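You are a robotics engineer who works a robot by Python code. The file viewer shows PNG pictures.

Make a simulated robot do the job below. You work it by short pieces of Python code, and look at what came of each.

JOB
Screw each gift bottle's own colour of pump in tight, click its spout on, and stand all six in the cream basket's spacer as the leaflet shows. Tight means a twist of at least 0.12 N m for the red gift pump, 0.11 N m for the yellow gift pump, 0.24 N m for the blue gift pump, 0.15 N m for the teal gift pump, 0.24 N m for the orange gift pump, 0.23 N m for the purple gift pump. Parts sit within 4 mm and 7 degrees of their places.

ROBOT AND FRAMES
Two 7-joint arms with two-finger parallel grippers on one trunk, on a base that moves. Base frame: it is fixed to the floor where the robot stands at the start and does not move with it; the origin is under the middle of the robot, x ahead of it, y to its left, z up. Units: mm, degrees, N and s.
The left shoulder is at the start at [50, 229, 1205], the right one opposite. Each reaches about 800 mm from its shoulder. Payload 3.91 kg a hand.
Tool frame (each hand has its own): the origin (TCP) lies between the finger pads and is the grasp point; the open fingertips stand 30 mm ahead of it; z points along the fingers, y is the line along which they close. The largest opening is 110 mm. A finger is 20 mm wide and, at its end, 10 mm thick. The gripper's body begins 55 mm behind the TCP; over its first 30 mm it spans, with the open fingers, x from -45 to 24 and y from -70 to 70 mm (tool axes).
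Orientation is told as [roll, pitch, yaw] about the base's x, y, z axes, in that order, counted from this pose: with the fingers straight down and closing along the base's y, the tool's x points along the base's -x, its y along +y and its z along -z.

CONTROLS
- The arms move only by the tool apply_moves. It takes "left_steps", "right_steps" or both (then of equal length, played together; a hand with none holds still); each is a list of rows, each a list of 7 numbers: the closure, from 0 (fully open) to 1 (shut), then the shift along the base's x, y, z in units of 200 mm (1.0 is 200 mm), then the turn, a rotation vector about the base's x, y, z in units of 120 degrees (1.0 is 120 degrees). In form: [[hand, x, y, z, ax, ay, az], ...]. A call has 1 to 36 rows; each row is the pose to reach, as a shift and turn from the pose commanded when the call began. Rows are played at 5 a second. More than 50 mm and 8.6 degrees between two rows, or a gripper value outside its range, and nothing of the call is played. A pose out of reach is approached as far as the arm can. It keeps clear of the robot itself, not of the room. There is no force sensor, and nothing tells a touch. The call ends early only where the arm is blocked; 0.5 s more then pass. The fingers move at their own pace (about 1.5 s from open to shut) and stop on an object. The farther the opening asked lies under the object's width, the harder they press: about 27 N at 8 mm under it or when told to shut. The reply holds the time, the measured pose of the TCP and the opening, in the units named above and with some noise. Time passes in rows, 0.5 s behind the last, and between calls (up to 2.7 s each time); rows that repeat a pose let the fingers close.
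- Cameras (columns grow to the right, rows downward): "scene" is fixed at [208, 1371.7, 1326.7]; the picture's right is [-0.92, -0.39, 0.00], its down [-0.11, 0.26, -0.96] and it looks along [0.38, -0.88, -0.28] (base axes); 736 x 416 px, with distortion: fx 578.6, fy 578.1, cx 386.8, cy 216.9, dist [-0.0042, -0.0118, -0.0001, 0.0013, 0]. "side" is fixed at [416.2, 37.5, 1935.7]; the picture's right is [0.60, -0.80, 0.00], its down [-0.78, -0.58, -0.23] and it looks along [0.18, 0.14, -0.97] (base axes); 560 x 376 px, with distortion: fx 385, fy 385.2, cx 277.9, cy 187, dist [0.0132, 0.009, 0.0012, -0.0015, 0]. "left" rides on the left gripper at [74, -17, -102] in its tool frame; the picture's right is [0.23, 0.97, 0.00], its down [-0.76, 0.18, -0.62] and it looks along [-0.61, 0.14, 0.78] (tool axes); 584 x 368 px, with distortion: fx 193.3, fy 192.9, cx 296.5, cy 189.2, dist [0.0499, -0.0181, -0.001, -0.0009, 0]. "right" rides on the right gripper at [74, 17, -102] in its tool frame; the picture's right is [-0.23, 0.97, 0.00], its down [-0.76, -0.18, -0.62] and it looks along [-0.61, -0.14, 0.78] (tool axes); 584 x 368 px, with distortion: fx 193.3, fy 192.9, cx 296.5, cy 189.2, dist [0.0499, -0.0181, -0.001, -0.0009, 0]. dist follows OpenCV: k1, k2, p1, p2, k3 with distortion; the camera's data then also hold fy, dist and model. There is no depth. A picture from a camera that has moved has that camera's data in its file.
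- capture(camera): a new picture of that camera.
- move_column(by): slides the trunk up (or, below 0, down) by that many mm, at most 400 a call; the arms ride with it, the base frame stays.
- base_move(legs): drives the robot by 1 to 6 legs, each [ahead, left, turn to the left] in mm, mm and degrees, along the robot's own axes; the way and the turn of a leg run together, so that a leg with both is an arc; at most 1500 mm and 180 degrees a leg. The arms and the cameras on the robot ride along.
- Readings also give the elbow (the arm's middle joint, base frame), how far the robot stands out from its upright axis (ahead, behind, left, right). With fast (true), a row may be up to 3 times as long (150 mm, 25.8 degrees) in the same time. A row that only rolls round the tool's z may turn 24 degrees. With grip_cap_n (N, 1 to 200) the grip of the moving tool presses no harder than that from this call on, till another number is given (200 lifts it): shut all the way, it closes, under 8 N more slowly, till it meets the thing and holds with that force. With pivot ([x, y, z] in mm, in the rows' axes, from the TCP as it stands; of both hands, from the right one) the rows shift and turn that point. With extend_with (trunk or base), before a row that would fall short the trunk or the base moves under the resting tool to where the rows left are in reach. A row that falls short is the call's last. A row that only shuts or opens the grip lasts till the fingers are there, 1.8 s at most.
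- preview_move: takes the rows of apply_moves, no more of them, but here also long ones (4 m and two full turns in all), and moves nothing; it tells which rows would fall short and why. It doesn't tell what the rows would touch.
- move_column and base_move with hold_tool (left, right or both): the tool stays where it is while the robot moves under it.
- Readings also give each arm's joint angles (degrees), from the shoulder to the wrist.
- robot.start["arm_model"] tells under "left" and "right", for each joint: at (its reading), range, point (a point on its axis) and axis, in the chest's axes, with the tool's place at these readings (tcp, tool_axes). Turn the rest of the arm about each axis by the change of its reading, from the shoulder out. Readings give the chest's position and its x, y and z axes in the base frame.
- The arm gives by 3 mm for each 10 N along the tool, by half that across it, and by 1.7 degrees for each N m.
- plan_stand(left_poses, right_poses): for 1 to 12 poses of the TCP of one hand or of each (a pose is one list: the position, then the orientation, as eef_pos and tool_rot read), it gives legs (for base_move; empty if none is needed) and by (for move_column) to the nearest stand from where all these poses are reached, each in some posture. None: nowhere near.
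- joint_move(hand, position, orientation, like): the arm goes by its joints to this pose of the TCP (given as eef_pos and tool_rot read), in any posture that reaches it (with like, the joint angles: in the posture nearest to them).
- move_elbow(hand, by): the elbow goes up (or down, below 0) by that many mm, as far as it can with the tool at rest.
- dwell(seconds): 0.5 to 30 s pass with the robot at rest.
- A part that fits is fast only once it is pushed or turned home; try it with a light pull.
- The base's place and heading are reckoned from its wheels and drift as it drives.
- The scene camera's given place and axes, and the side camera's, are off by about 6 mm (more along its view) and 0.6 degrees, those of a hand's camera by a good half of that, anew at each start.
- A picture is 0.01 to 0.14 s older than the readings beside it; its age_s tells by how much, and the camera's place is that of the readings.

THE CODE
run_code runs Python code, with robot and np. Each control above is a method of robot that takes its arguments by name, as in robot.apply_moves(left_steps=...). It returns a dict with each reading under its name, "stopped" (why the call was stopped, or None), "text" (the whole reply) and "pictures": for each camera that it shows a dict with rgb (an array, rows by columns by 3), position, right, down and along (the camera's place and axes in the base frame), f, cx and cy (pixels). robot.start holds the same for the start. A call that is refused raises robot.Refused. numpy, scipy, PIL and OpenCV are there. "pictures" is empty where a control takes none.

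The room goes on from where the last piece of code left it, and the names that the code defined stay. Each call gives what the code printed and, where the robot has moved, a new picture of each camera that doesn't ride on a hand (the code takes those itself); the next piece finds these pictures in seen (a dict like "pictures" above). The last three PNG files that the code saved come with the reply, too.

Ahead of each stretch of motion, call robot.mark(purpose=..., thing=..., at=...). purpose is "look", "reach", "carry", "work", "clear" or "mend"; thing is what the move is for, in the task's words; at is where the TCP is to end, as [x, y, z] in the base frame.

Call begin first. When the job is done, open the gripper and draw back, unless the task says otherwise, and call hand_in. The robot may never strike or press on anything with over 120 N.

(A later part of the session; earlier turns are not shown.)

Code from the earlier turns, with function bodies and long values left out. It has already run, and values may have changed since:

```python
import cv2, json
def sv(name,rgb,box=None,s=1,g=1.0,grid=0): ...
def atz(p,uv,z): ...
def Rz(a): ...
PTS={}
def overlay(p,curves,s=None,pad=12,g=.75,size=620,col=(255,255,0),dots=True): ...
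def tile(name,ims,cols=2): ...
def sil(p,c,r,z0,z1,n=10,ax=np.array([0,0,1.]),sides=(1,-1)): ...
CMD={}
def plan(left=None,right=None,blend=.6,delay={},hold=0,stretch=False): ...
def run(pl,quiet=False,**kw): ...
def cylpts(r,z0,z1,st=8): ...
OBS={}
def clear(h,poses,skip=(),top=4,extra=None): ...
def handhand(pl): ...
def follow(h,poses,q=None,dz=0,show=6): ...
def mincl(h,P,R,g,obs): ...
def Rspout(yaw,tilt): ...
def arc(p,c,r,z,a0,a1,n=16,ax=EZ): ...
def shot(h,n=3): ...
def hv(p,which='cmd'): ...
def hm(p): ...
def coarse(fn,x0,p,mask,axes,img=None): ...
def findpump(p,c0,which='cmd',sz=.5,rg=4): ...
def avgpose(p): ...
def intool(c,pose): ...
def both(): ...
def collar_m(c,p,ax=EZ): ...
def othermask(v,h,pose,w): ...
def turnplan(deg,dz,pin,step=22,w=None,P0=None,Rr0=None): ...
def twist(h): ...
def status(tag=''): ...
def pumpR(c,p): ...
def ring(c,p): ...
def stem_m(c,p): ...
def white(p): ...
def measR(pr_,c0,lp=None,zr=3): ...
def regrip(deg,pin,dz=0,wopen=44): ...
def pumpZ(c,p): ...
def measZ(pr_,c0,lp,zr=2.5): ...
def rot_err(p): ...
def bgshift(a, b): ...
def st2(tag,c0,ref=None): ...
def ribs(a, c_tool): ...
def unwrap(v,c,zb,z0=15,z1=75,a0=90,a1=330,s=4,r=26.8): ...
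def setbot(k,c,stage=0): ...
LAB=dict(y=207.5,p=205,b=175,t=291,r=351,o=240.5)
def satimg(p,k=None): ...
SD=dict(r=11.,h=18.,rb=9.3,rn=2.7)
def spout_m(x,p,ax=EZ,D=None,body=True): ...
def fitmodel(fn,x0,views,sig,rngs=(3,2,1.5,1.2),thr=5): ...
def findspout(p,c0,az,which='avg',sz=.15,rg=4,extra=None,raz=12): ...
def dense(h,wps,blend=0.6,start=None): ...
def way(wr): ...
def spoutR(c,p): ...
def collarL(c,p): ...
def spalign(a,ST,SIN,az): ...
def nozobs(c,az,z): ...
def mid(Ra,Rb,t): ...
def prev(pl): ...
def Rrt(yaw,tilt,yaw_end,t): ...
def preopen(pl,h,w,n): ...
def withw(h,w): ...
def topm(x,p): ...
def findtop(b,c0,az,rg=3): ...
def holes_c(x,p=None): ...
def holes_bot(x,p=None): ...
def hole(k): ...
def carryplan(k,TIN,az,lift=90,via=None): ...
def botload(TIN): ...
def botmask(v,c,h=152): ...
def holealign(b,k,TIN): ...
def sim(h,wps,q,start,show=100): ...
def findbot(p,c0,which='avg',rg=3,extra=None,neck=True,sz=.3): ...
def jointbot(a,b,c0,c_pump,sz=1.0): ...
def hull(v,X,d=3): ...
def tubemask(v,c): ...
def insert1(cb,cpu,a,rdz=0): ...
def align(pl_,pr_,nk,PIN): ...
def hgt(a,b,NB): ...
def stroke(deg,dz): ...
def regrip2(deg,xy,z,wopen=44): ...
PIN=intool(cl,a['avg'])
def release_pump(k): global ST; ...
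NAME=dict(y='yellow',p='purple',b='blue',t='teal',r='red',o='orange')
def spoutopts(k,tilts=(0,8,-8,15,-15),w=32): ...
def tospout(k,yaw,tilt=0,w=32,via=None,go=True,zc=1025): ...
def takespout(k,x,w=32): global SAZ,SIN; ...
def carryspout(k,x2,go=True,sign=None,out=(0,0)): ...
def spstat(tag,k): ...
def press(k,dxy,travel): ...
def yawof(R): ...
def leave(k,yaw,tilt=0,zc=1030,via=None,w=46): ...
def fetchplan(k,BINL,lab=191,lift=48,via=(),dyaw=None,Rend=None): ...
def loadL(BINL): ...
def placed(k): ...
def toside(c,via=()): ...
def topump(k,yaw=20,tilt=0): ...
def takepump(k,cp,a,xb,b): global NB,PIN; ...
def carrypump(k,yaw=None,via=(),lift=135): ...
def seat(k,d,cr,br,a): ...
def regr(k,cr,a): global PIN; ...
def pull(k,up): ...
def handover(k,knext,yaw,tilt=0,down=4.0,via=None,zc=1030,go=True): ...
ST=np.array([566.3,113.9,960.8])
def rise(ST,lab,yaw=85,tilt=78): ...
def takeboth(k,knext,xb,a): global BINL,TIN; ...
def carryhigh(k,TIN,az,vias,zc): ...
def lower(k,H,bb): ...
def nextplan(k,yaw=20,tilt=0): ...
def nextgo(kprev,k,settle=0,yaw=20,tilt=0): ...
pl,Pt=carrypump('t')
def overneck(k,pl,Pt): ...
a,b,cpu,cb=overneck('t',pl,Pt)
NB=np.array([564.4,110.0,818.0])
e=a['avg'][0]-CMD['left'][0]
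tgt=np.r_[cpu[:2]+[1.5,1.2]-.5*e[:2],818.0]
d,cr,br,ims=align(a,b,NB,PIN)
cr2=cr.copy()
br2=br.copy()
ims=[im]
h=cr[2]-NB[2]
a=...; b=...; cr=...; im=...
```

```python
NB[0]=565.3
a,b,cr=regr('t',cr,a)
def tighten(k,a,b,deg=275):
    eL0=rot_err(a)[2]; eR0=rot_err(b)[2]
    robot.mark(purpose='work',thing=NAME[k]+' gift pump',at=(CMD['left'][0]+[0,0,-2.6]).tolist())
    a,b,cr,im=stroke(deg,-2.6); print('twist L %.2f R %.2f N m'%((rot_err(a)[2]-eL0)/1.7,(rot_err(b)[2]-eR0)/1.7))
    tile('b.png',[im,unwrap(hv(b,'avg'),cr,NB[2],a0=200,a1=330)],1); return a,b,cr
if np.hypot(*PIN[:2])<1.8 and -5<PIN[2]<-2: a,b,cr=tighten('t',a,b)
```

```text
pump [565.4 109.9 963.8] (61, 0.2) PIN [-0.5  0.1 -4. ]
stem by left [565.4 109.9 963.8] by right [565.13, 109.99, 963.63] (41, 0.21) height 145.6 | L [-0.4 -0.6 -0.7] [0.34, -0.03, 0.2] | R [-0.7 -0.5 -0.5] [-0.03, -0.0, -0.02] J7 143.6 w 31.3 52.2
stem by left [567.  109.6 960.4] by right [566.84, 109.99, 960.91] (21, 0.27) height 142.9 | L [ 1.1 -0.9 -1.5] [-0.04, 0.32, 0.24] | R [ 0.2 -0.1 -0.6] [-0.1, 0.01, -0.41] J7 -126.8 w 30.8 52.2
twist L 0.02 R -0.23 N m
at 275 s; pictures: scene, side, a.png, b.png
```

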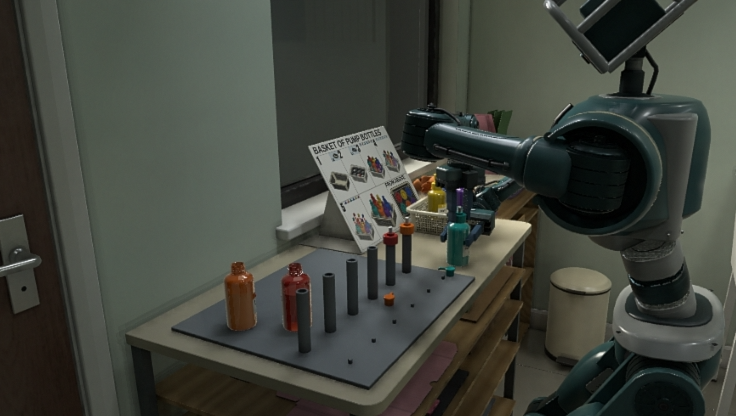

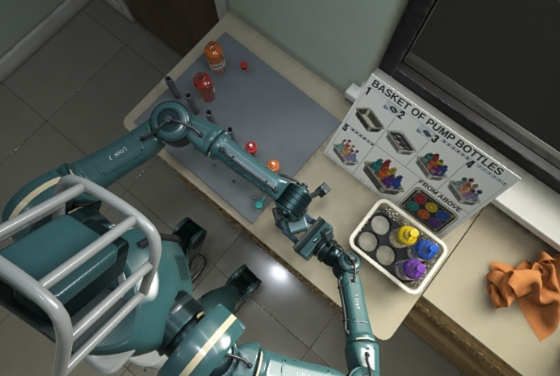

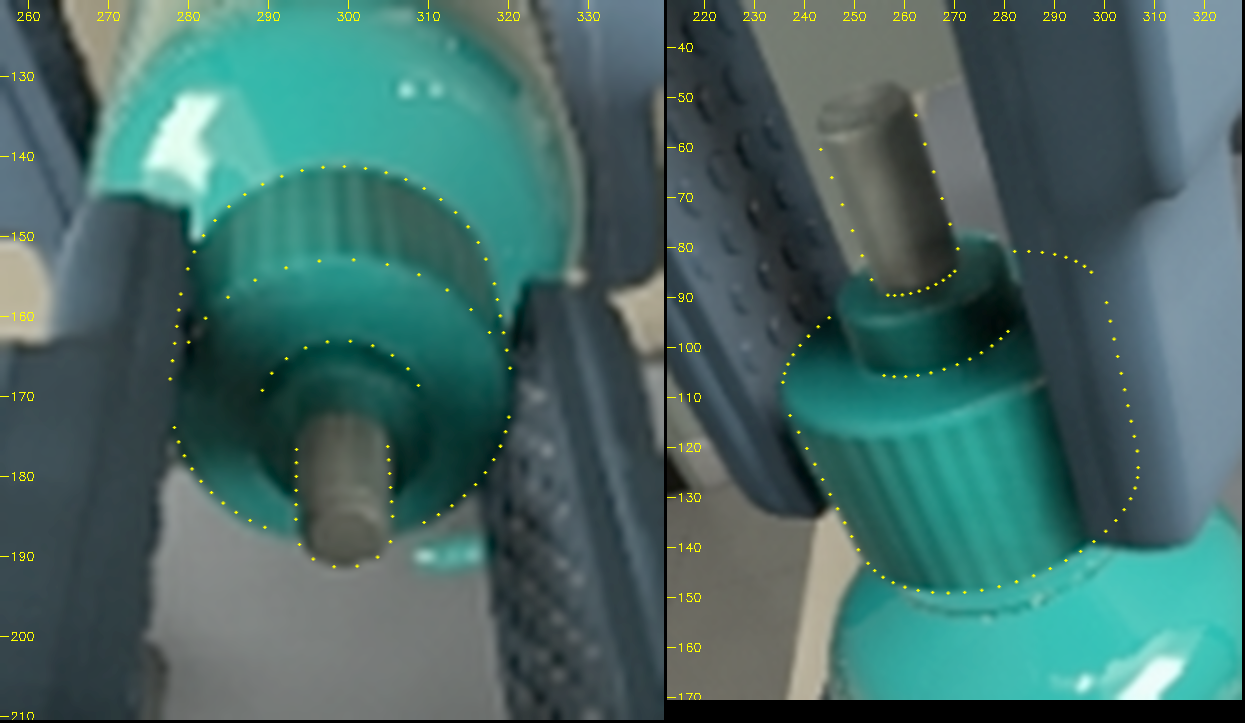

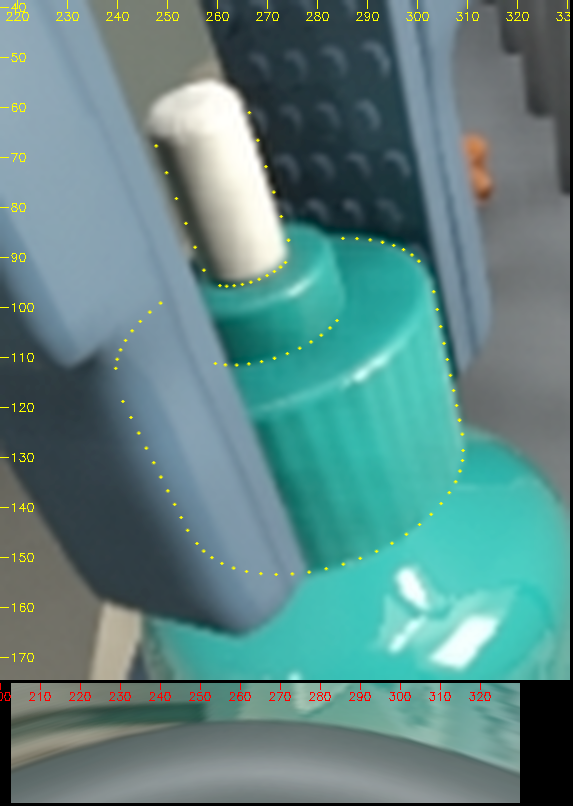

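```python
b0=b
a,b,cr,im=stroke(14,-0.1); print('twist L %.2f R %.2f N m'%((rot_err(a)[2]-0.1)/1.7,(rot_err(b)[2]+0.02)/1.7))
tile('b.png',[im,unwrap(hv(b,'avg'),cr,NB[2],a0=200,a1=330)],1)
```

```text
stem by left [567.7 108.7 960.8] by right [566.5, 109.99, 960.88] (46, 0.23) height 142.9 | L [ 1.9 -1.8 -1. ] [0.02, 0.21, 1.16] | R [-0.  -0.7 -0.6] [-0.08, 0.05, -0.87] J7 -140.0 w 30.7 52.1
twist L 0.62 R -0.50 N m
at 279 s; pictures: scene, side, b.png
```

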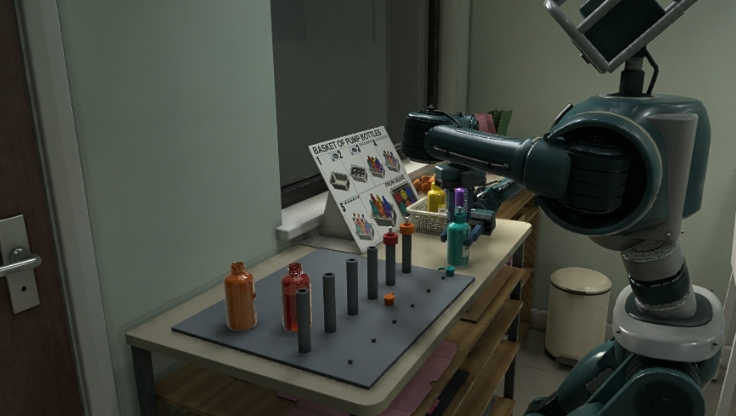

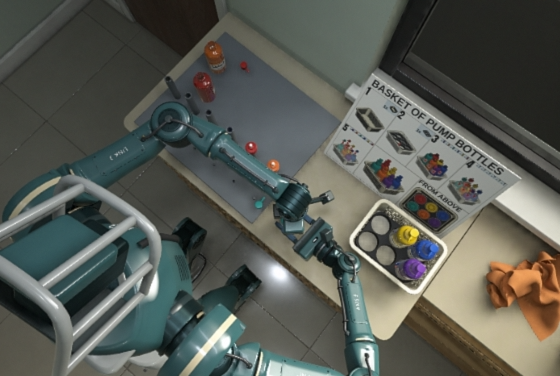

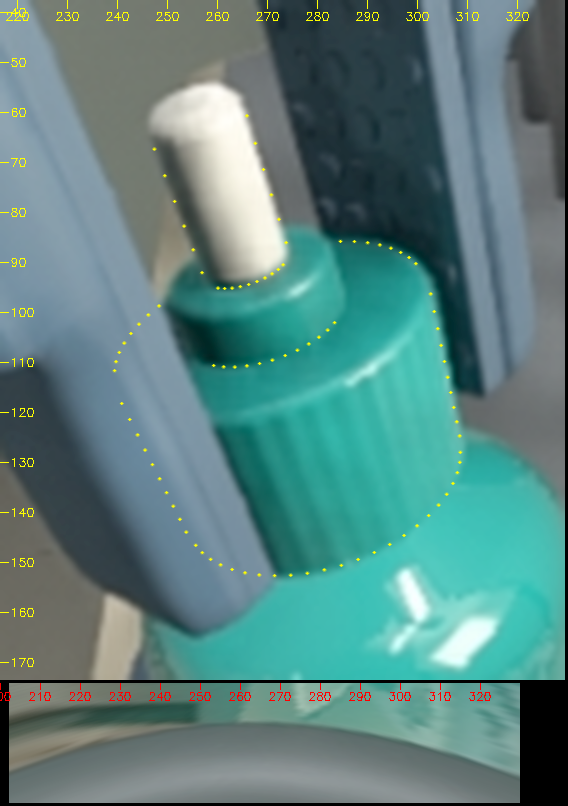

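```python
im,uw,a,b=release_pump('t'); print(rot_err(a),rot_err(b),'yaw',yawof(CMD['left'][1]))
ST[2]=961.1
tile('a.png',[im,unwrap(hv(b,'avg'),ST,NB[2],a0=200,a1=330)],1)
obs={k:v for k,v in OBS.items() if k!='sp_t'}
for tilt in(0,8,-8,15,-15):
    print(tilt,[(yaw,mincl('left',PTS['sp_t']-[0,0,7]-Rspout(yaw,tilt)[:,2]*22,Rspout(yaw,tilt),32,obs)) for yaw in(-205,-192,-180,-168,-155,0)])
```

```text
stem by left [566.8 110.1 961.1] by right [565.64, 109.98, 961.37] (60, 0.32) height 143.4 | L [ 1.  -0.4 -0.6] [-0.03, 0.08, 0.19] | R [-0.7 -0.3 -0.4] [-0.1, -0.07, 0.16] J7 -140.7 w 41.8 52.1
left sees [565.9 110.5 961.5] (82, 0.42)
ST [565.8 110.2 961.7]
[-0.   0.1  0.2] [-0.1 -0.1  0.2] yaw 129.00000000000006
0 [(-205, (14.8, 'pump_o', 'cam')), (-192, (1.0, 'pump_o', 'cam')), (-180, (1.0, 'pump_o', 'cam')), (-168, (1.2, 'pump_o', 'cam')), (-155, (20.0, 'bot_t', 'body')), (0, (23.8, 'bot_t', 'body'))]
8 [(-205, (8.8, 'pump_o', 'cam')), (-192, (-1.5, 'pump_o', 'cam')), (-180, (-1.6, 'pump_o', 'cam')), (-168, (0.2, 'pump_o', 'cam')), (-155, (4.6, 'pump_r', 'cam')), (0, (24.4, 'bot_t', 'body'))]
-8 [(-205, (19.9, 'pump_o', 'cam')), (-192, (14.8, 'pump_o', 'cam')), (-180, (17.5, 'pump_o', 'cam')), (-168, (18.8, 'pump_o', 'cam')), (-155, (18.3, 'bot_t', 'body')), (0, (22.9, 'pump_o', 'body'))]
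15 [(-205, (8.1, 'pump_o', 'cam')), (-192, (-4.2, 'pump_o', 'cam')), (-180, (-6.4, 'pump_o', 'cam')), (-168, (-5.7, 'pump_o', 'cam')), (-155, (-7.9, 'pump_r', 'cam')), (0, (25.3, 'bot_t', 'body'))]
-15 [(-205, (30.5, 'pump_o', 'cam')), (-192, (28.7, 'bot_t', 'body')), (-180, (25.3, 'bot_t', 'body')), (-168, (23.8, 'bot_t', 'body')), (-155, (18.3, 'bot_t', 'body')), (0, (8.7, 'pump_o', 'body'))]
at 281 s; pictures: scene, side, a.png
```

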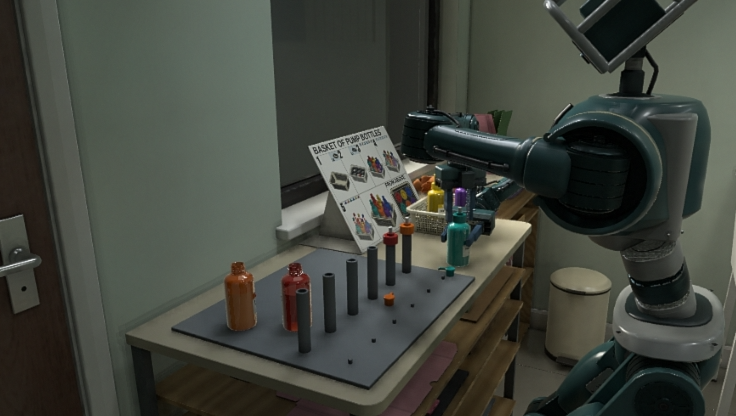

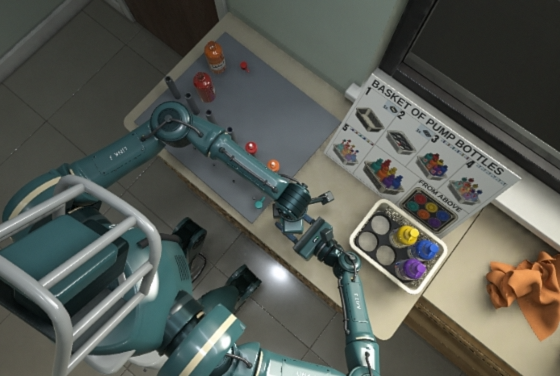

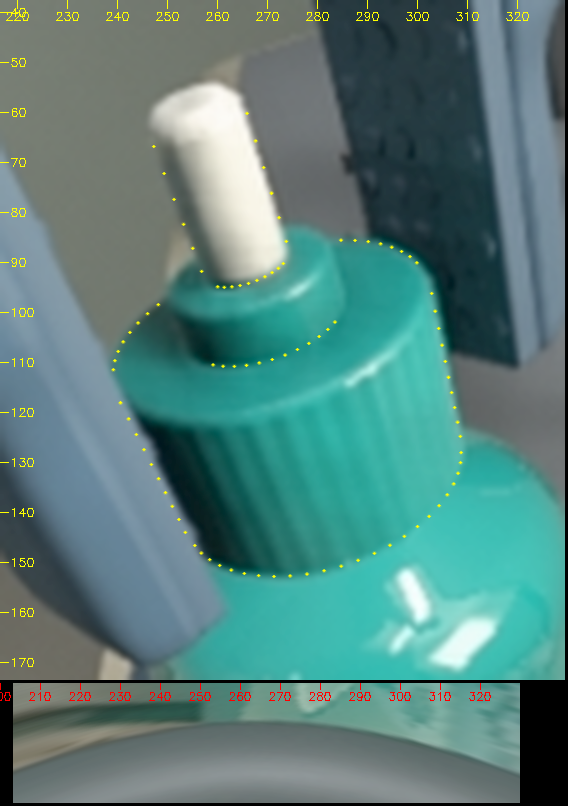

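```python
LAB['t']=188.5
pl,Ps=tospout('t',-156,0,go=False,zc=1015); follow('left',pl['left'],show=3);
pp={'left':[(Ps,Rspout(-156,0),32)]}; handhand(pp)
for yaw in(-160,-156,-152): print(yaw,[(k,mincl('left',Ps,Rspout(yaw,0),32,{k:OBS[k]})) for k in('pump_o','pump_r','hold_o','hold_r','bot_t')])
```

```text
left clearance [('sp_t', (12.1, 'finger', 15)), ('bot_t', (16.3, 'finger', 2)), ('table', (30.1, 'finger', 15)), ('pump_o', (34.3, 'cam', 15)), ('pump_r', (40.3, 'cam', 15))]
left clearance [('table', (4.1, 'finger', 0)), ('sp_t', (5.1, 'finger', 0)), ('bot_t', (20.2, 'body', 0)), ('pump_o', (21.1, 'cam', 0)), ('pump_r', (26.2, 'cam', 0))]
hand-hand (24.4, 0)
18 rows: every row is in reach
  0 [566. 110. 961.] [  95.  -13.  -95.   74.   96.  -86. -141.] 0.0 elbow [ 548.  410. 1170.]
  3 [ 565.  118. 1008.] [ 101.  -11.  -93.   76.  102.  -88. -135.] 0.0 elbow [ 547.  418. 1203.]
  6 [ 562.  150. 1011.] [ 104.   -5.  -94.   84.  104.  -86. -110.] 0.0 elbow [ 553.  450. 1217.]
  9 [ 558.  183. 1013.] [105.   1. -95.  92. 105. -85. -85.] 0.0 elbow [ 556.  482. 1226.]
  12 [ 555.  212. 1005.] [106.   6. -97.  98. 106. -82. -63.] 0.0 elbow [ 557.  510. 1230.]
  15 [554. 213. 911.] [  98.    5. -106.   99.   96.  -74.  -60.] 0.0 elbow [ 566.  503. 1182.]
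  17 [554. 213. 885.] [  95.    4. -107.   98.   93.  -72.  -59.] 0.0 elbow [ 568.  500. 1165.]
hand-hand (28.2, 0)
-160 [('pump_o', (14.4, 'pump_o', 'cam')), ('pump_r', (26.2, 'pump_r', 'cam')), ('hold_o', (23.4, 'hold_o', 'cam')), ('hold_r', (32.1, 'hold_r', 'cam')), ('bot_t', (21.5, 'bot_t', 'body'))]
-156 [('pump_o', (21.1, 'pump_o', 'cam')), ('pump_r', (26.2, 'pump_r', 'cam')), ('hold_o', (26.4, 'hold_o', 'cam')), ('hold_r', (32.1, 'hold_r', 'cam')), ('bot_t', (20.2, 'bot_t', 'body'))]
-152 [('pump_o', (24.8, 'pump_o', 'cam')), ('pump_r', (27.8, 'pump_r', 'cam')), ('hold_o', (30.6, 'hold_o', 'cam')), ('hold_r', (33.7, 'hold_r', 'cam')), ('bot_t', (19.5, 'bot_t', 'body'))]
at 282 s; pictures: scene, side
```

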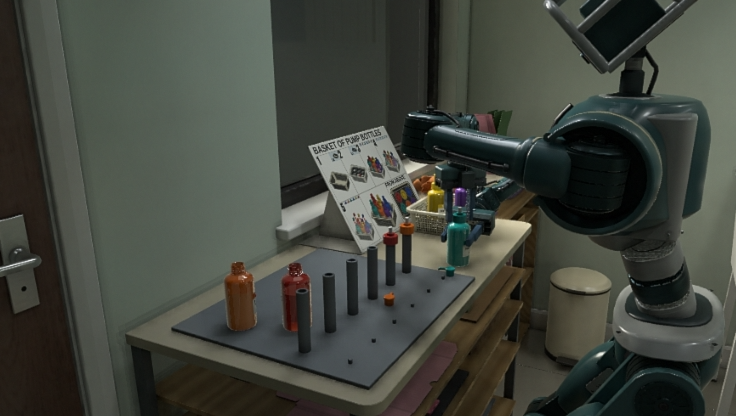

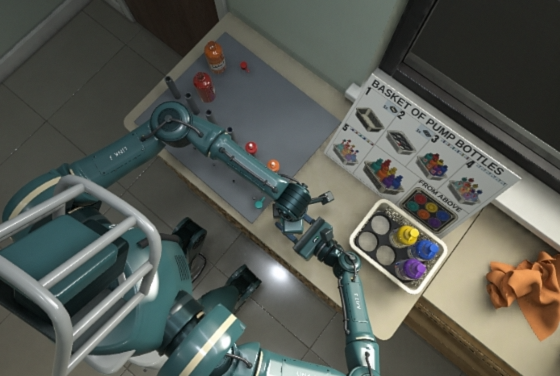

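```python
x,a=tospout('t',-156,0,zc=1015); sv('b.png',a['rgb'],s=2,g=.8);
```

```text
left clearance [('sp_t', (12.1, 'finger', 15)), ('bot_t', (16.3, 'finger', 2)), ('table', (30.1, 'finger', 15)), ('pump_o', (34.3, 'cam', 15)), ('pump_r', (40.3, 'cam', 15))]
left clearance [('table', (4.1, 'finger', 0)), ('sp_t', (5.1, 'finger', 0)), ('bot_t', (20.2, 'body', 0)), ('pump_o', (21.1, 'cam', 0)), ('pump_r', (26.2, 'cam', 0))]
hand-hand (24.4, 0)
18 rows: every row is in reach
left [553.  212.8 885.5] err [-1.5 -0.6  0.1] [-0.18, -0.08, 0.0] w 32.8 q [  93.8    4.5 -106.2   98.1   91.6  -73.6  -59.4] el [570.7, 504.8, 1158.6]
t 286.8 chest [192.6, 292.5, 1144.1] stopped None
[553.  211.2 844.3  -2.3] (74, 0.29) BA [554.5 213.4 844.4] track [-0.2 -0.7  0.5]
at 287 s; pictures: scene, side, a.png, b.png
```

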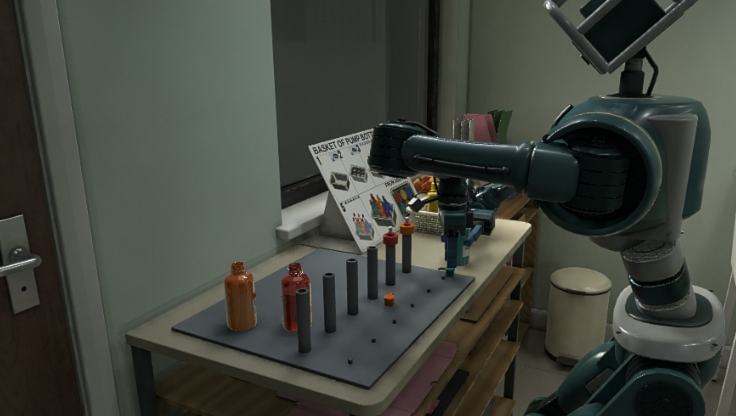

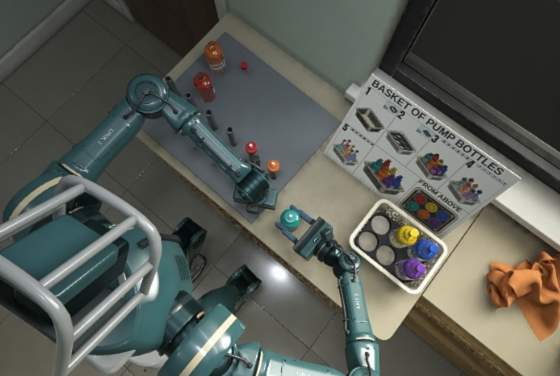

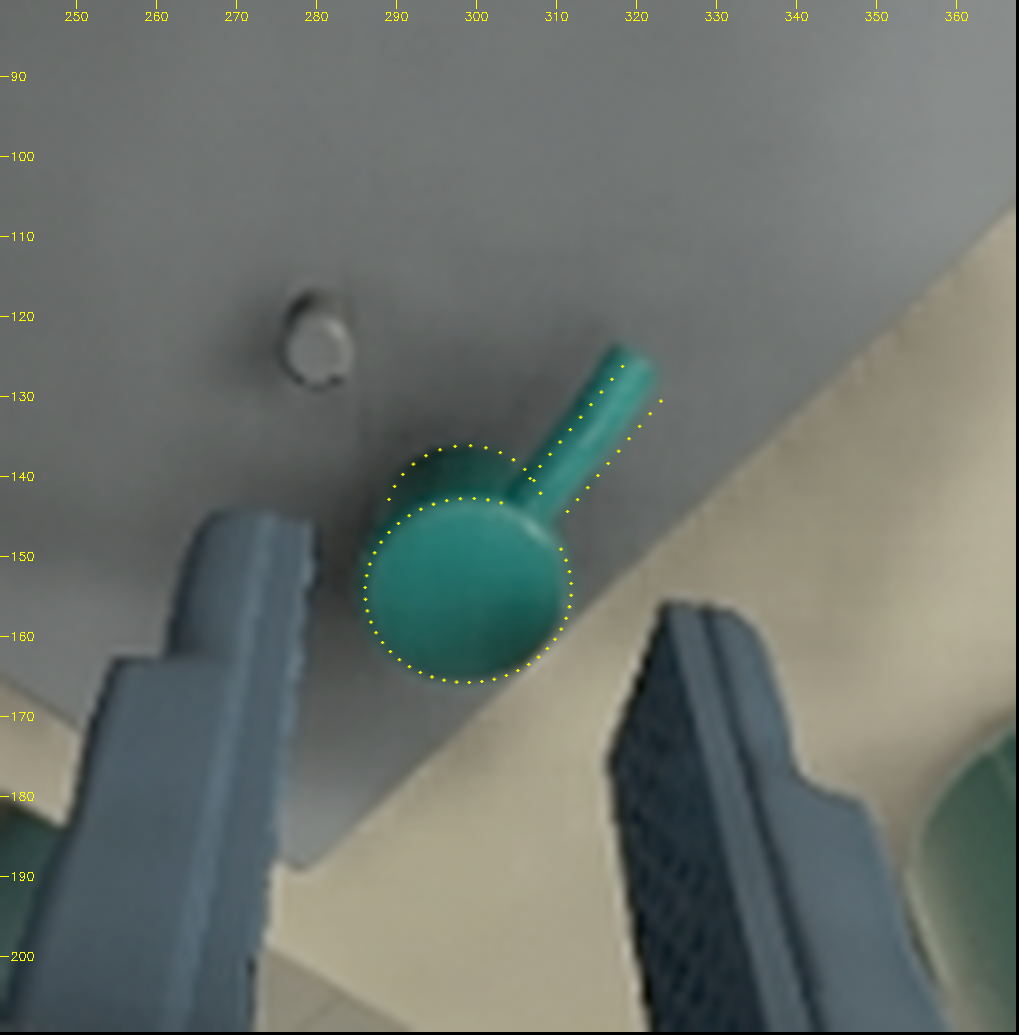

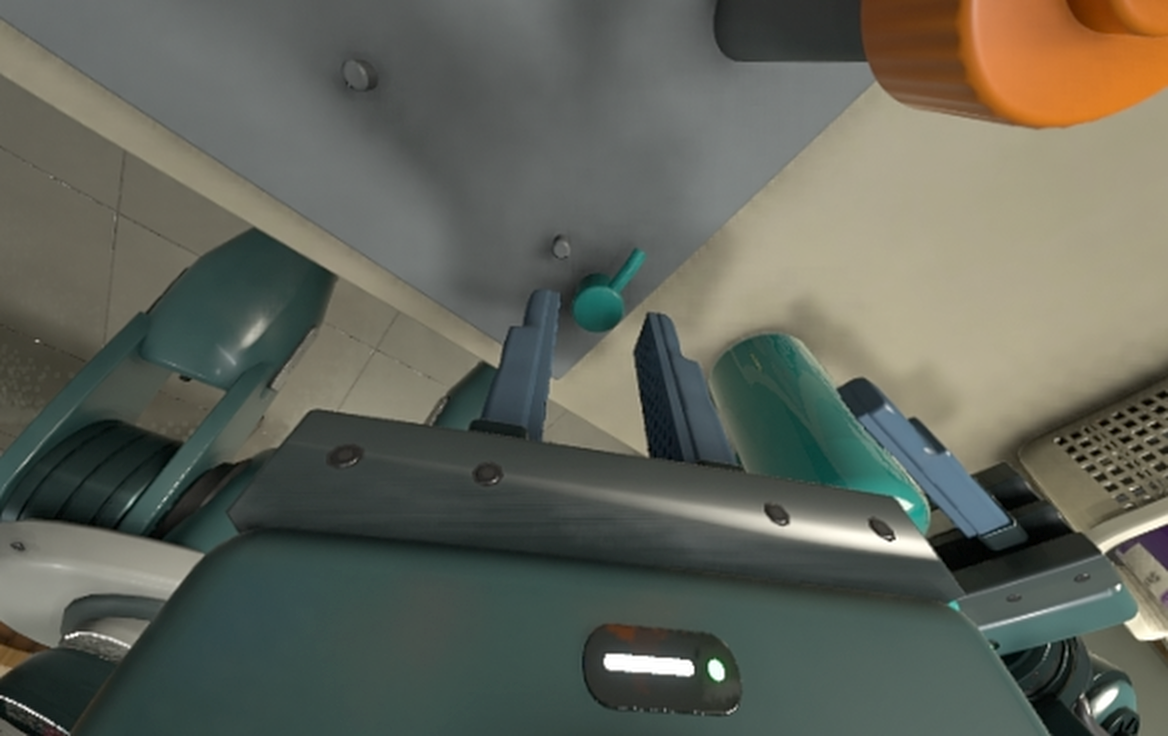

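```python
vl=hv(a,'avg'); pg=atz(vl,(280,124),833); print('peg',pg,intool(pg,a['avg']))
x,q,vl=findspout(a,x[:3],2,raz=0,rg=.8); print(x,q)
t=intool(pg,a['avg'])
if t[0]>18:
    im,x2=takespout('t',x); tile('a.png',[im],1); print(LAB['t'],ST)
```

```text
peg [561.4 236.9 833. ] [ 16.5 -19.4  52.8]
[553.  211.2 844.3   1.6] (75, 0.25)
at 287 s; pictures: none, as the robot has not moved
```

```python
c=np.r_[.75*x[:2]+.25*PTS['sp_t'][:2],844.4]; R=CMD['left'][1]; Ps=c-[0,0,6.5]-R[:,2]*22-R[:,0]*2.0
print('peg in tool',R.T@(pg-Ps))
pl=plan(left=[(Ps+[0,0,14],None,30,14),(Ps,None,29,10)]); pl['left'].append((Ps,R,8)); run(pl)
a=shot('left'); a['avg']=avgpose(a); x2,q,vl=findspout(a,c,x[3],sz=.2,rg=2.4,raz=0); SIN=intool(x2,a['avg']); SAZ=a['avg'][1].T@Rz(x2[3])@np.array([1.,0,0]); print(x2,q,'SIN',SIN)
OBS.pop('sp_t'); tile('a.png',[overlay(vl,spout_m(x2,vl),s=8,pad=25,g=.7)],1)
def carryspout2(k,x2,dyaw,way,go=True):
    Pc,Rc,_=CMD['left']; Rt=Rz(dyaw)@Rc; Pt=ST+[0,0,24]-Rt@SIN; robot.mark(purpose='carry',thing=NAME[k]+' spout',at=(Pt-[0,0,18]).tolist())
    wp=[(np.array(p,float),Rz(dyaw*f)@Rc if not isinstance(f,np.ndarray) else f,None,v) for p,f,v in way(Pc,Pt)]+[(Pt+[0,0,16],Rt),(Pt,None,None,14)]
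    pl=plan(left=wp,blend=.6)
    ld=np.vstack([SIN+cylpts(11,0,18),SIN+np.linspace(0,30,8)[:,None]*SAZ]); print('turn',dyaw); clear('left',pl['left'],skip=('table',),extra=ld,top=5); handhand(pl); prev(pl)
    if not go: return pl
    run(pl); a=shot('left'); a['avg']=avgpose(a); d,im=spalign(a,ST,SIN,LAB[k]); print('track',a['avg'][0]-CMD['left'][0]); return a,d,im
way=lambda Pc,Pt:[(Pc+[0,0,30],0,22),(Pc+[0,0,70],0,36),(Pc+[0,0,150],.2,38),(np.r_[(Pc+Pt)[:2]/2,1020],.6,44)]
dy=(LAB['t']-x2[3])%360; pl=carryspout2('t',x2,dy,way,go=False); follow('left',pl['left'],show=4);
```

```text
peg in tool [ 19.6 -19.7  26.9]
left [550.9 212.2 860.4] err [-0.6  1.3  0.5] [-0.22, 0.01, 0.0] w 18.5 q [  91.1    3.6 -108.2   97.    88.8  -71.8  -58.7] el [566.9, 496.5, 1142.8]
t 292.1 chest [192.6, 292.5, 1144.1] stopped None
[553.  211.3 844.4   0.6] (38, 0.31) SIN [ 1.1  0.7 16.4]
turn 187.87820647746153
left clearance [('bot_t', (8.1, 'load', 29)), ('pump_o', (20.5, 'cam', 0)), ('hold_o', (28.7, 'cam', 0)), ('pump_r', (31.2, 'cam', 0)), ('hold_r', (37.1, 'cam', 0))]
hand-hand (29.0, 0)
30 rows: every row is in reach
  0 [552. 211. 863.] [  91.    4. -108.   97.   89.  -72.  -59.] 0.0 elbow [ 568.  497. 1144.]
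  4 [552. 211. 951.] [ 99.   6. -99. 100.  97. -80. -49.] 0.0 elbow [ 566.  507. 1189.]
  8 [ 552.  208. 1010.] [105.   6. -95.  98. 105. -84. -20.] 0.0 elbow [ 558.  507. 1225.]
  12 [ 555.  187. 1015.] [107.   2. -97.  93. 107. -83.  10.] 0.0 elbow [ 554.  486. 1234.]
  16 [ 558.  166. 1019.] [108.  -2. -97.  88. 109. -83.  40.] 0.0 elbow [ 550.  465. 1239.]
  20 [ 562.  145. 1019.] [109.  -6. -98.  83. 110. -83.  70.] 0.0 elbow [ 545.  444. 1240.]
  24 [ 565.  124. 1018.] [108. -11. -98.  77. 110. -83. 100.] 0.0 elbow [ 540.  422. 1235.]
  28 [ 567.  110. 1003.] [105. -13. -98.  73. 108. -84. 120.] 0.0 elbow [ 539.  408. 1220.]
  29 [ 567.  110. 1002.] [104. -13. -97.  73. 107. -84. 120.] 0.0 elbow [ 540.  409. 1216.]
at 294 s; pictures: scene, side, a.png
```

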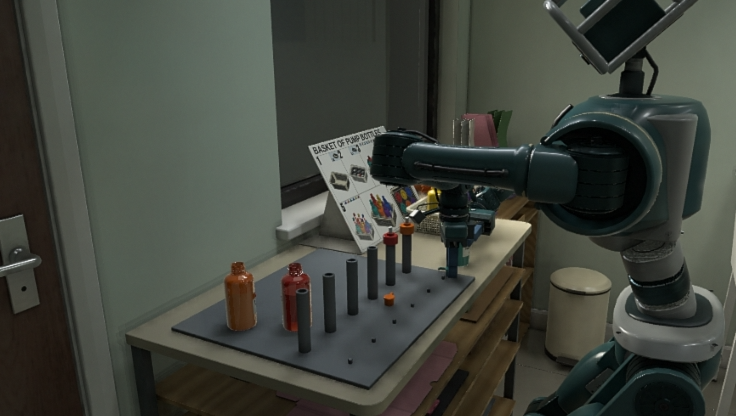

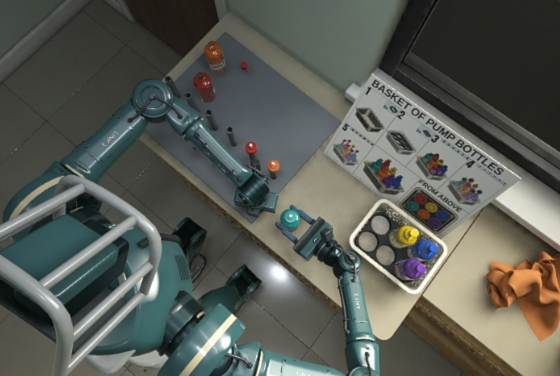

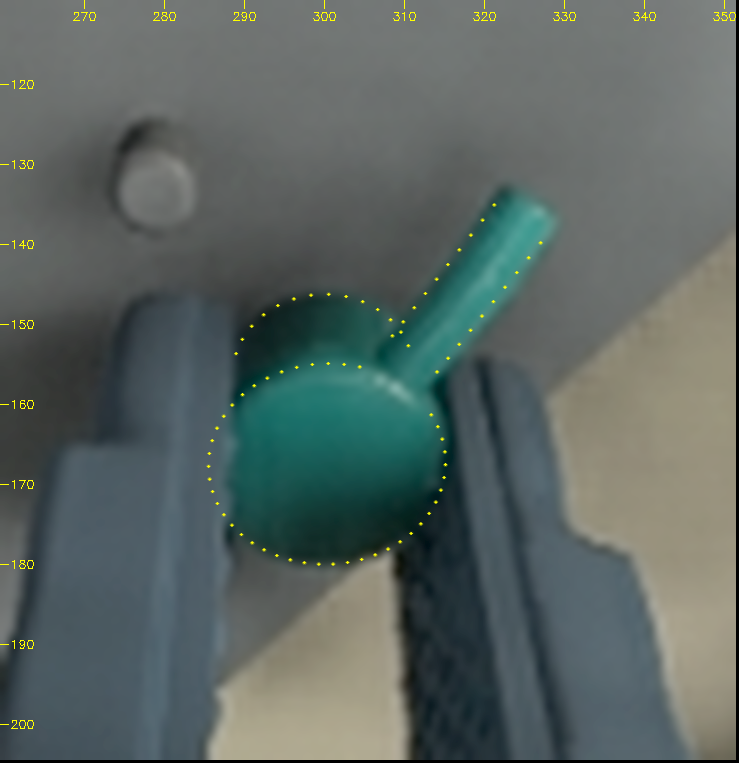

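```python
def hovercheck(k,a,im):
    b=shot('right'); b['avg']=avgpose(b); vr=hv(b,'avg'); xs_=np.r_[a['avg'][0]+a['avg'][1]@SIN,LAB[k]]
    mr=hm(b)|othermask(vr,'left',a['avg'],a['w']+2); fn=lambda x,pp:collar_m(x,pp)[:5]
    cr,q=fitmodel(fn,ST,[(vr,mr)],[1,.1,1],(2,1.5,1.2),thr=3); print('right sees stem',cr,q,'R track',b['avg'][0]-CMD['right'][0])
    tile('a.png',[im,overlay(vr,collar_m(cr,vr)[:5]+spoutR(xs_,vr),s=4,pad=20,g=.8)],2); return b,cr
a,d,im=carryspout2('t',x2,dy,way); b,cr=hovercheck('t',a,im)
```

```text
turn 187.87820647746153
left clearance [('bot_t', (8.1, 'load', 29)), ('pump_o', (20.5, 'cam', 0)), ('hold_o', (28.7, 'cam', 0)), ('pump_r', (31.2, 'cam', 0)), ('hold_r', (37.1, 'cam', 0))]
hand-hand (29.0, 0)
30 rows: every row is in reach
left [ 568.   111.1 1001.1] err [ 0.9  0.9 -0.4] [0.17, 0.11, 0.22] w 18.5 q [ 116.6  -16.3 -111.2   72.7  124.5  -73.1  114.7] el [515.3, 395.0, 1267.8]
t 302.2 chest [192.8, 293.0, 1144.6] stopped None
stem [566.  111.6 961.1] (41, 0.2) spout [567.  110.7 984.1 188.5] offset [-0.96, 0.94, -23.03]
track [ 1.2  0.4 -1. ]
right sees stem [565.8 110.2 961.3] (60, 0.38) R track [-0.6 -0.3 -0.4]
at 304 s; pictures: scene, side, a.png
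```

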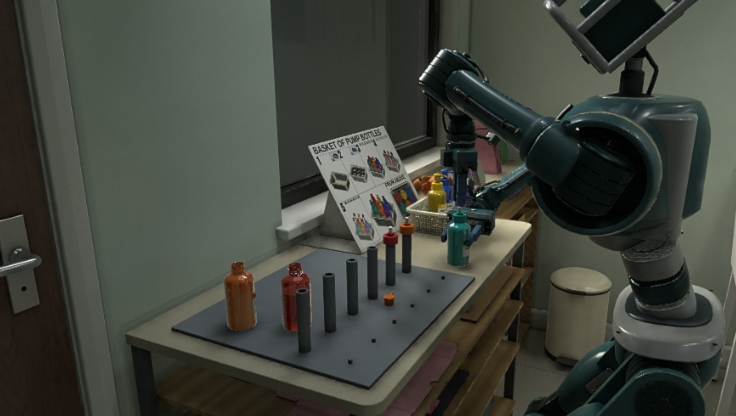

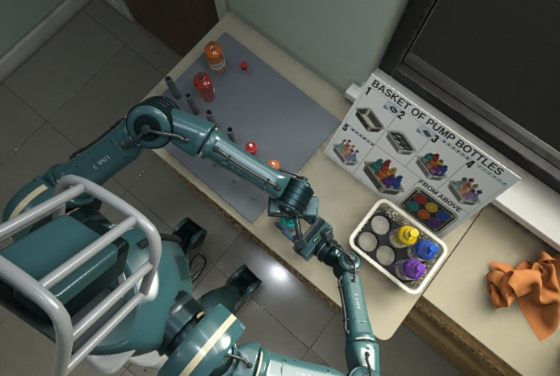

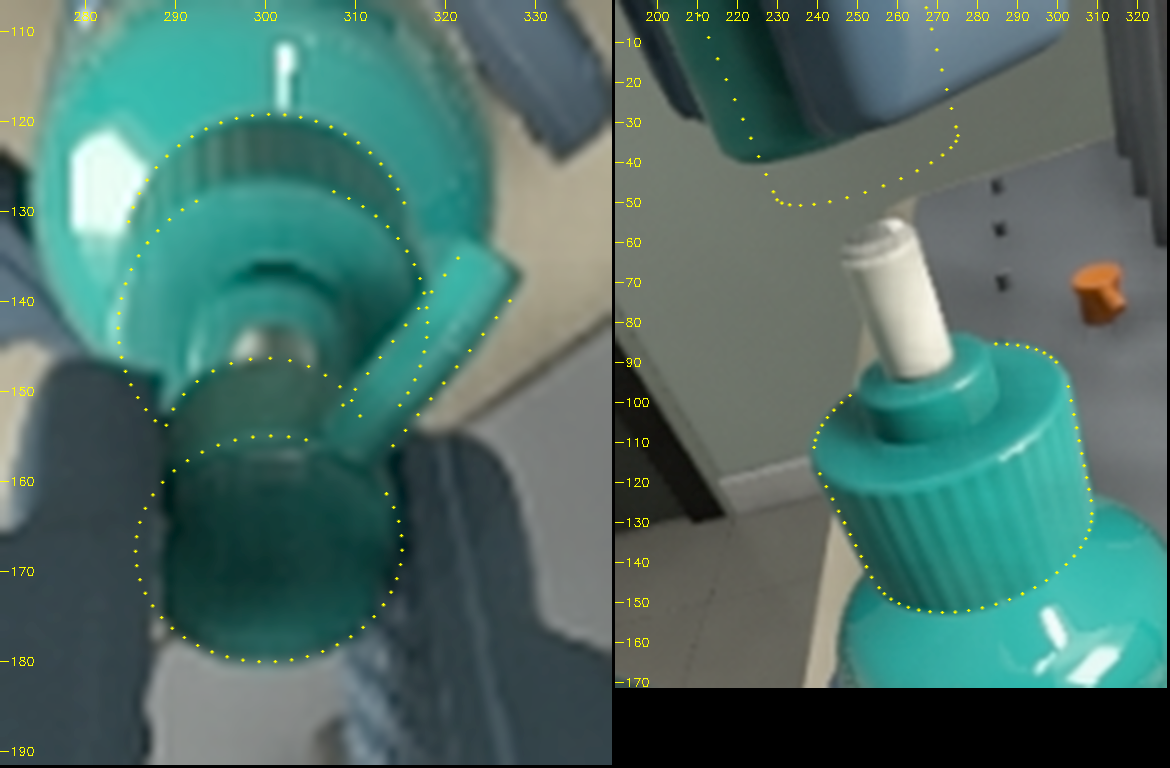

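```python
print(SD)
vr=hv(b,'avg'); vl=hv(a,'avg'); xs_=a['avg'][0]+a['avg'][1]@SIN
def spR(c,p): 
    c=np.array(c[:3],float); return sil(p,c,SD['rb'],-SD['h']+1,-8,12)+[arc(p,c,SD['rb'],-SD['h'],-88,88,30)]
mk_=np.ones(vr['rgb'].shape[:2],bool); poly=np.array([[195,0],[222,0],[238,33],[242,50],[215,50]]); m8=np.zeros(mk_.shape,np.uint8); cv2.fillPoly(m8,[poly],1); mk_=m8==0
c=coarse(spR,xs_,vr,mk_,[np.arange(-5,1,.3),[0],np.arange(-1,6,.3)]); c,q=fitmodel(spR,c,[(vr,mk_)],[2,.05,2],(1.5,1.2),thr=3); print('spout by right',c,q,'by left',xs_)
tile('a.png',[overlay(vr,spR(c,vr)+collar_m(cr,vr)[:5]+stem_m(cr,vr),s=7,pad=20,g=.6)],1)
```

```text
{'r': 10.9, 'h': 17.6, 'rb': 9.1, 'rn': 2.55}
spout by right [563.8 110.7 987.8] (24, 0.33) by left [567.  110.7 984.1]
at 304 s; pictures: a.png
```

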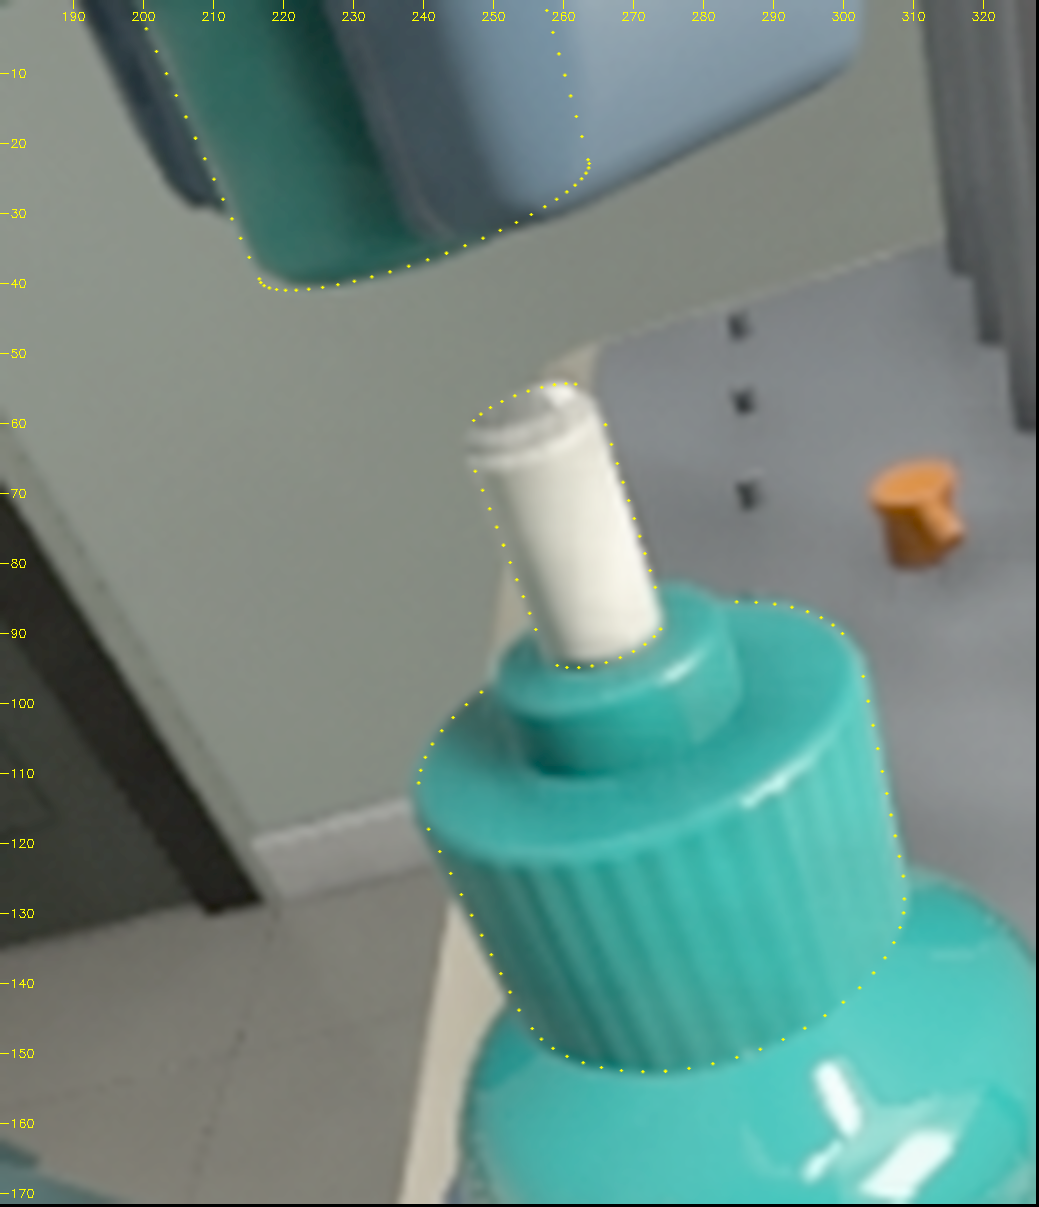

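```python
def relfit(a,b,cr,k,mk_,r0):
    vr=hv(b,'avg'); vl=hv(a,'avg'); xs_=np.r_[a['avg'][0]+a['avg'][1]@SIN,LAB[k]]; C=spout_m(xs_,vl)
    m=hm(a)|hull(vl,[C[0],C[3]])|hull(vl,[C[1],C[2],C[1]+(C[1][-1]-C[1][0])*.3,C[2]+(C[2][-1]-C[2][0])*.3])
    fn=lambda r,pp: spR(cr+r,pp) if pp is vr else collarL(xs_[:3]-r,pp)
    r,q=fitmodel(fn,r0,[(vl,m),(vr,mk_)],[3,3,3],(2,1.5,1.2,1.2),thr=3); print('spout - stem',np.round(r,2).tolist(),q)
    tile('a.png',[overlay(vl,fn(r,vl)+C,s=8,pad=12,g=.7),overlay(vr,fn(r,vr)+stem_m(cr,vr),s=5,pad=20,g=.7)],2); return r
r=relfit(a,b,cr,'t',mk_,[-1.2,-1.6,26.5])
```

```text
spout - stem [-0.6, -1.83, 26.84] (58, 0.32)
at 304 s; pictures: a.png
```

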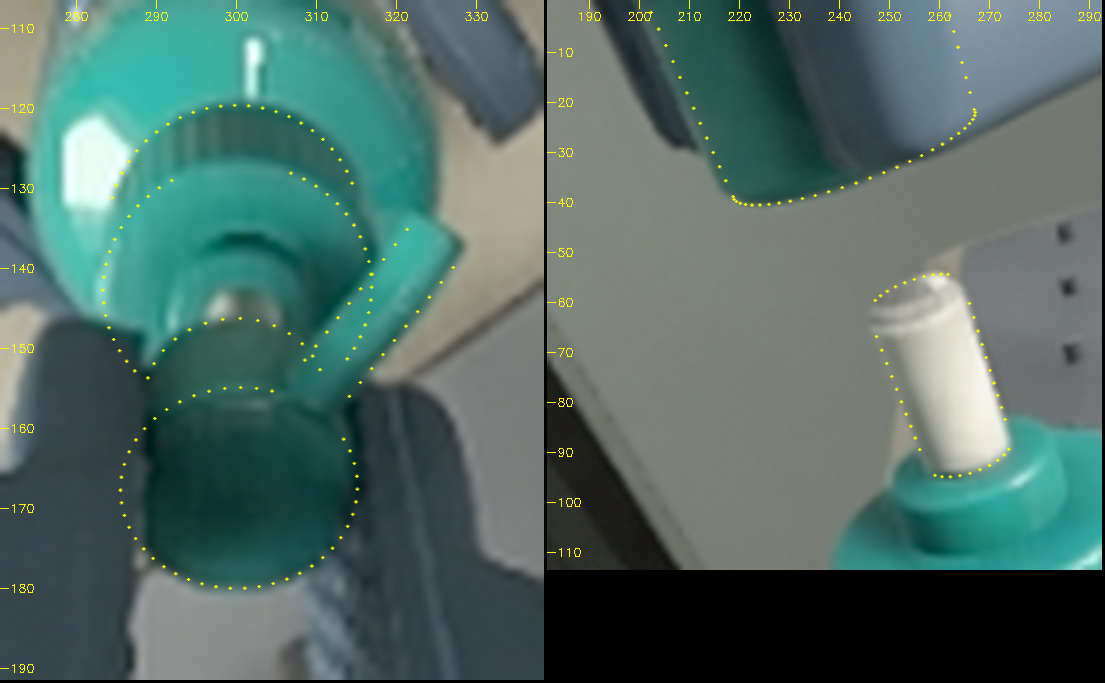

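```python
ims,a,b,cr=press('t',(0.8,1.6),25.8); tile('a.png',ims,2)
```

```text
home spout top [566.8 111.9 965.2] stem top [565.2 110.2 960.4] (46, 0.29) above stem 4.7 L [0.2 0.  5.9] R [-0.6 -0.6 -0.7] w 18.5
at 306 s; pictures: scene, side, a.png
```

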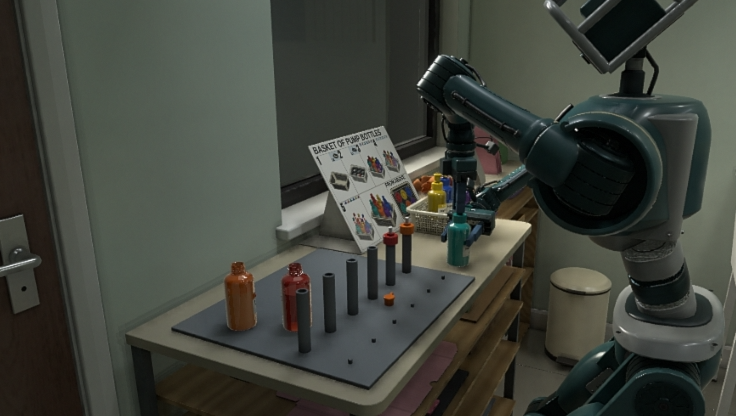

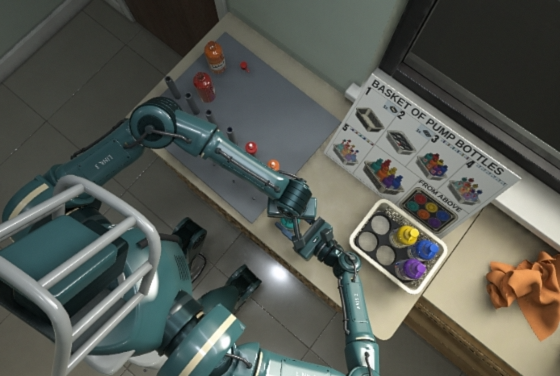

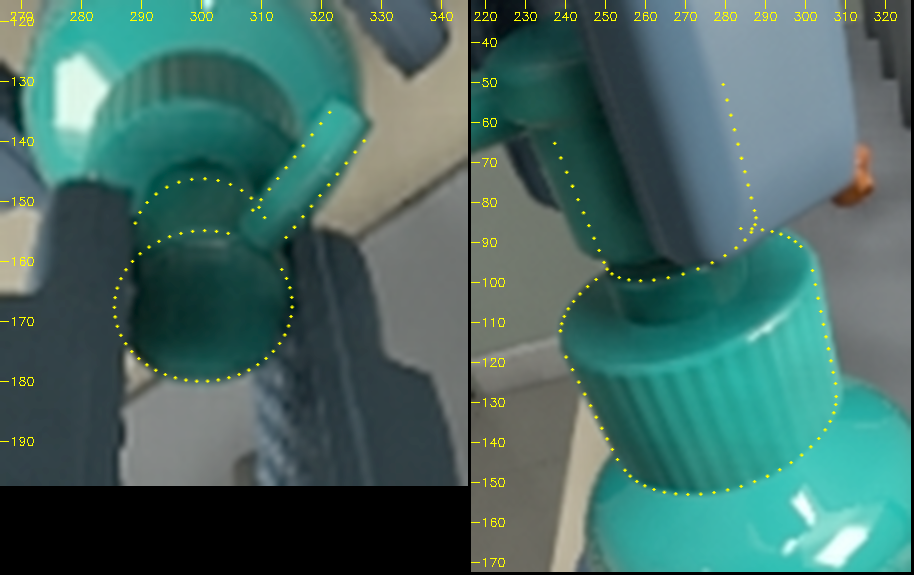

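```python
b1=b
ims2,a,b,cr=pull('t',10.3)
tile('a.png',[sv(None,p['rgb'],(215,30,325,160),6,.6) for p in(b1,b)],2)
```

```text
pull spout top [567.4 112.6 967.3] stem top [566.4 110.2 962.3] (51, 0.35) above stem 5.0 L [ 0.8  0.7 -2.3] R [0.1 0.4 0.3] w 18.5
at 308 s; pictures: scene, side, a.png
```

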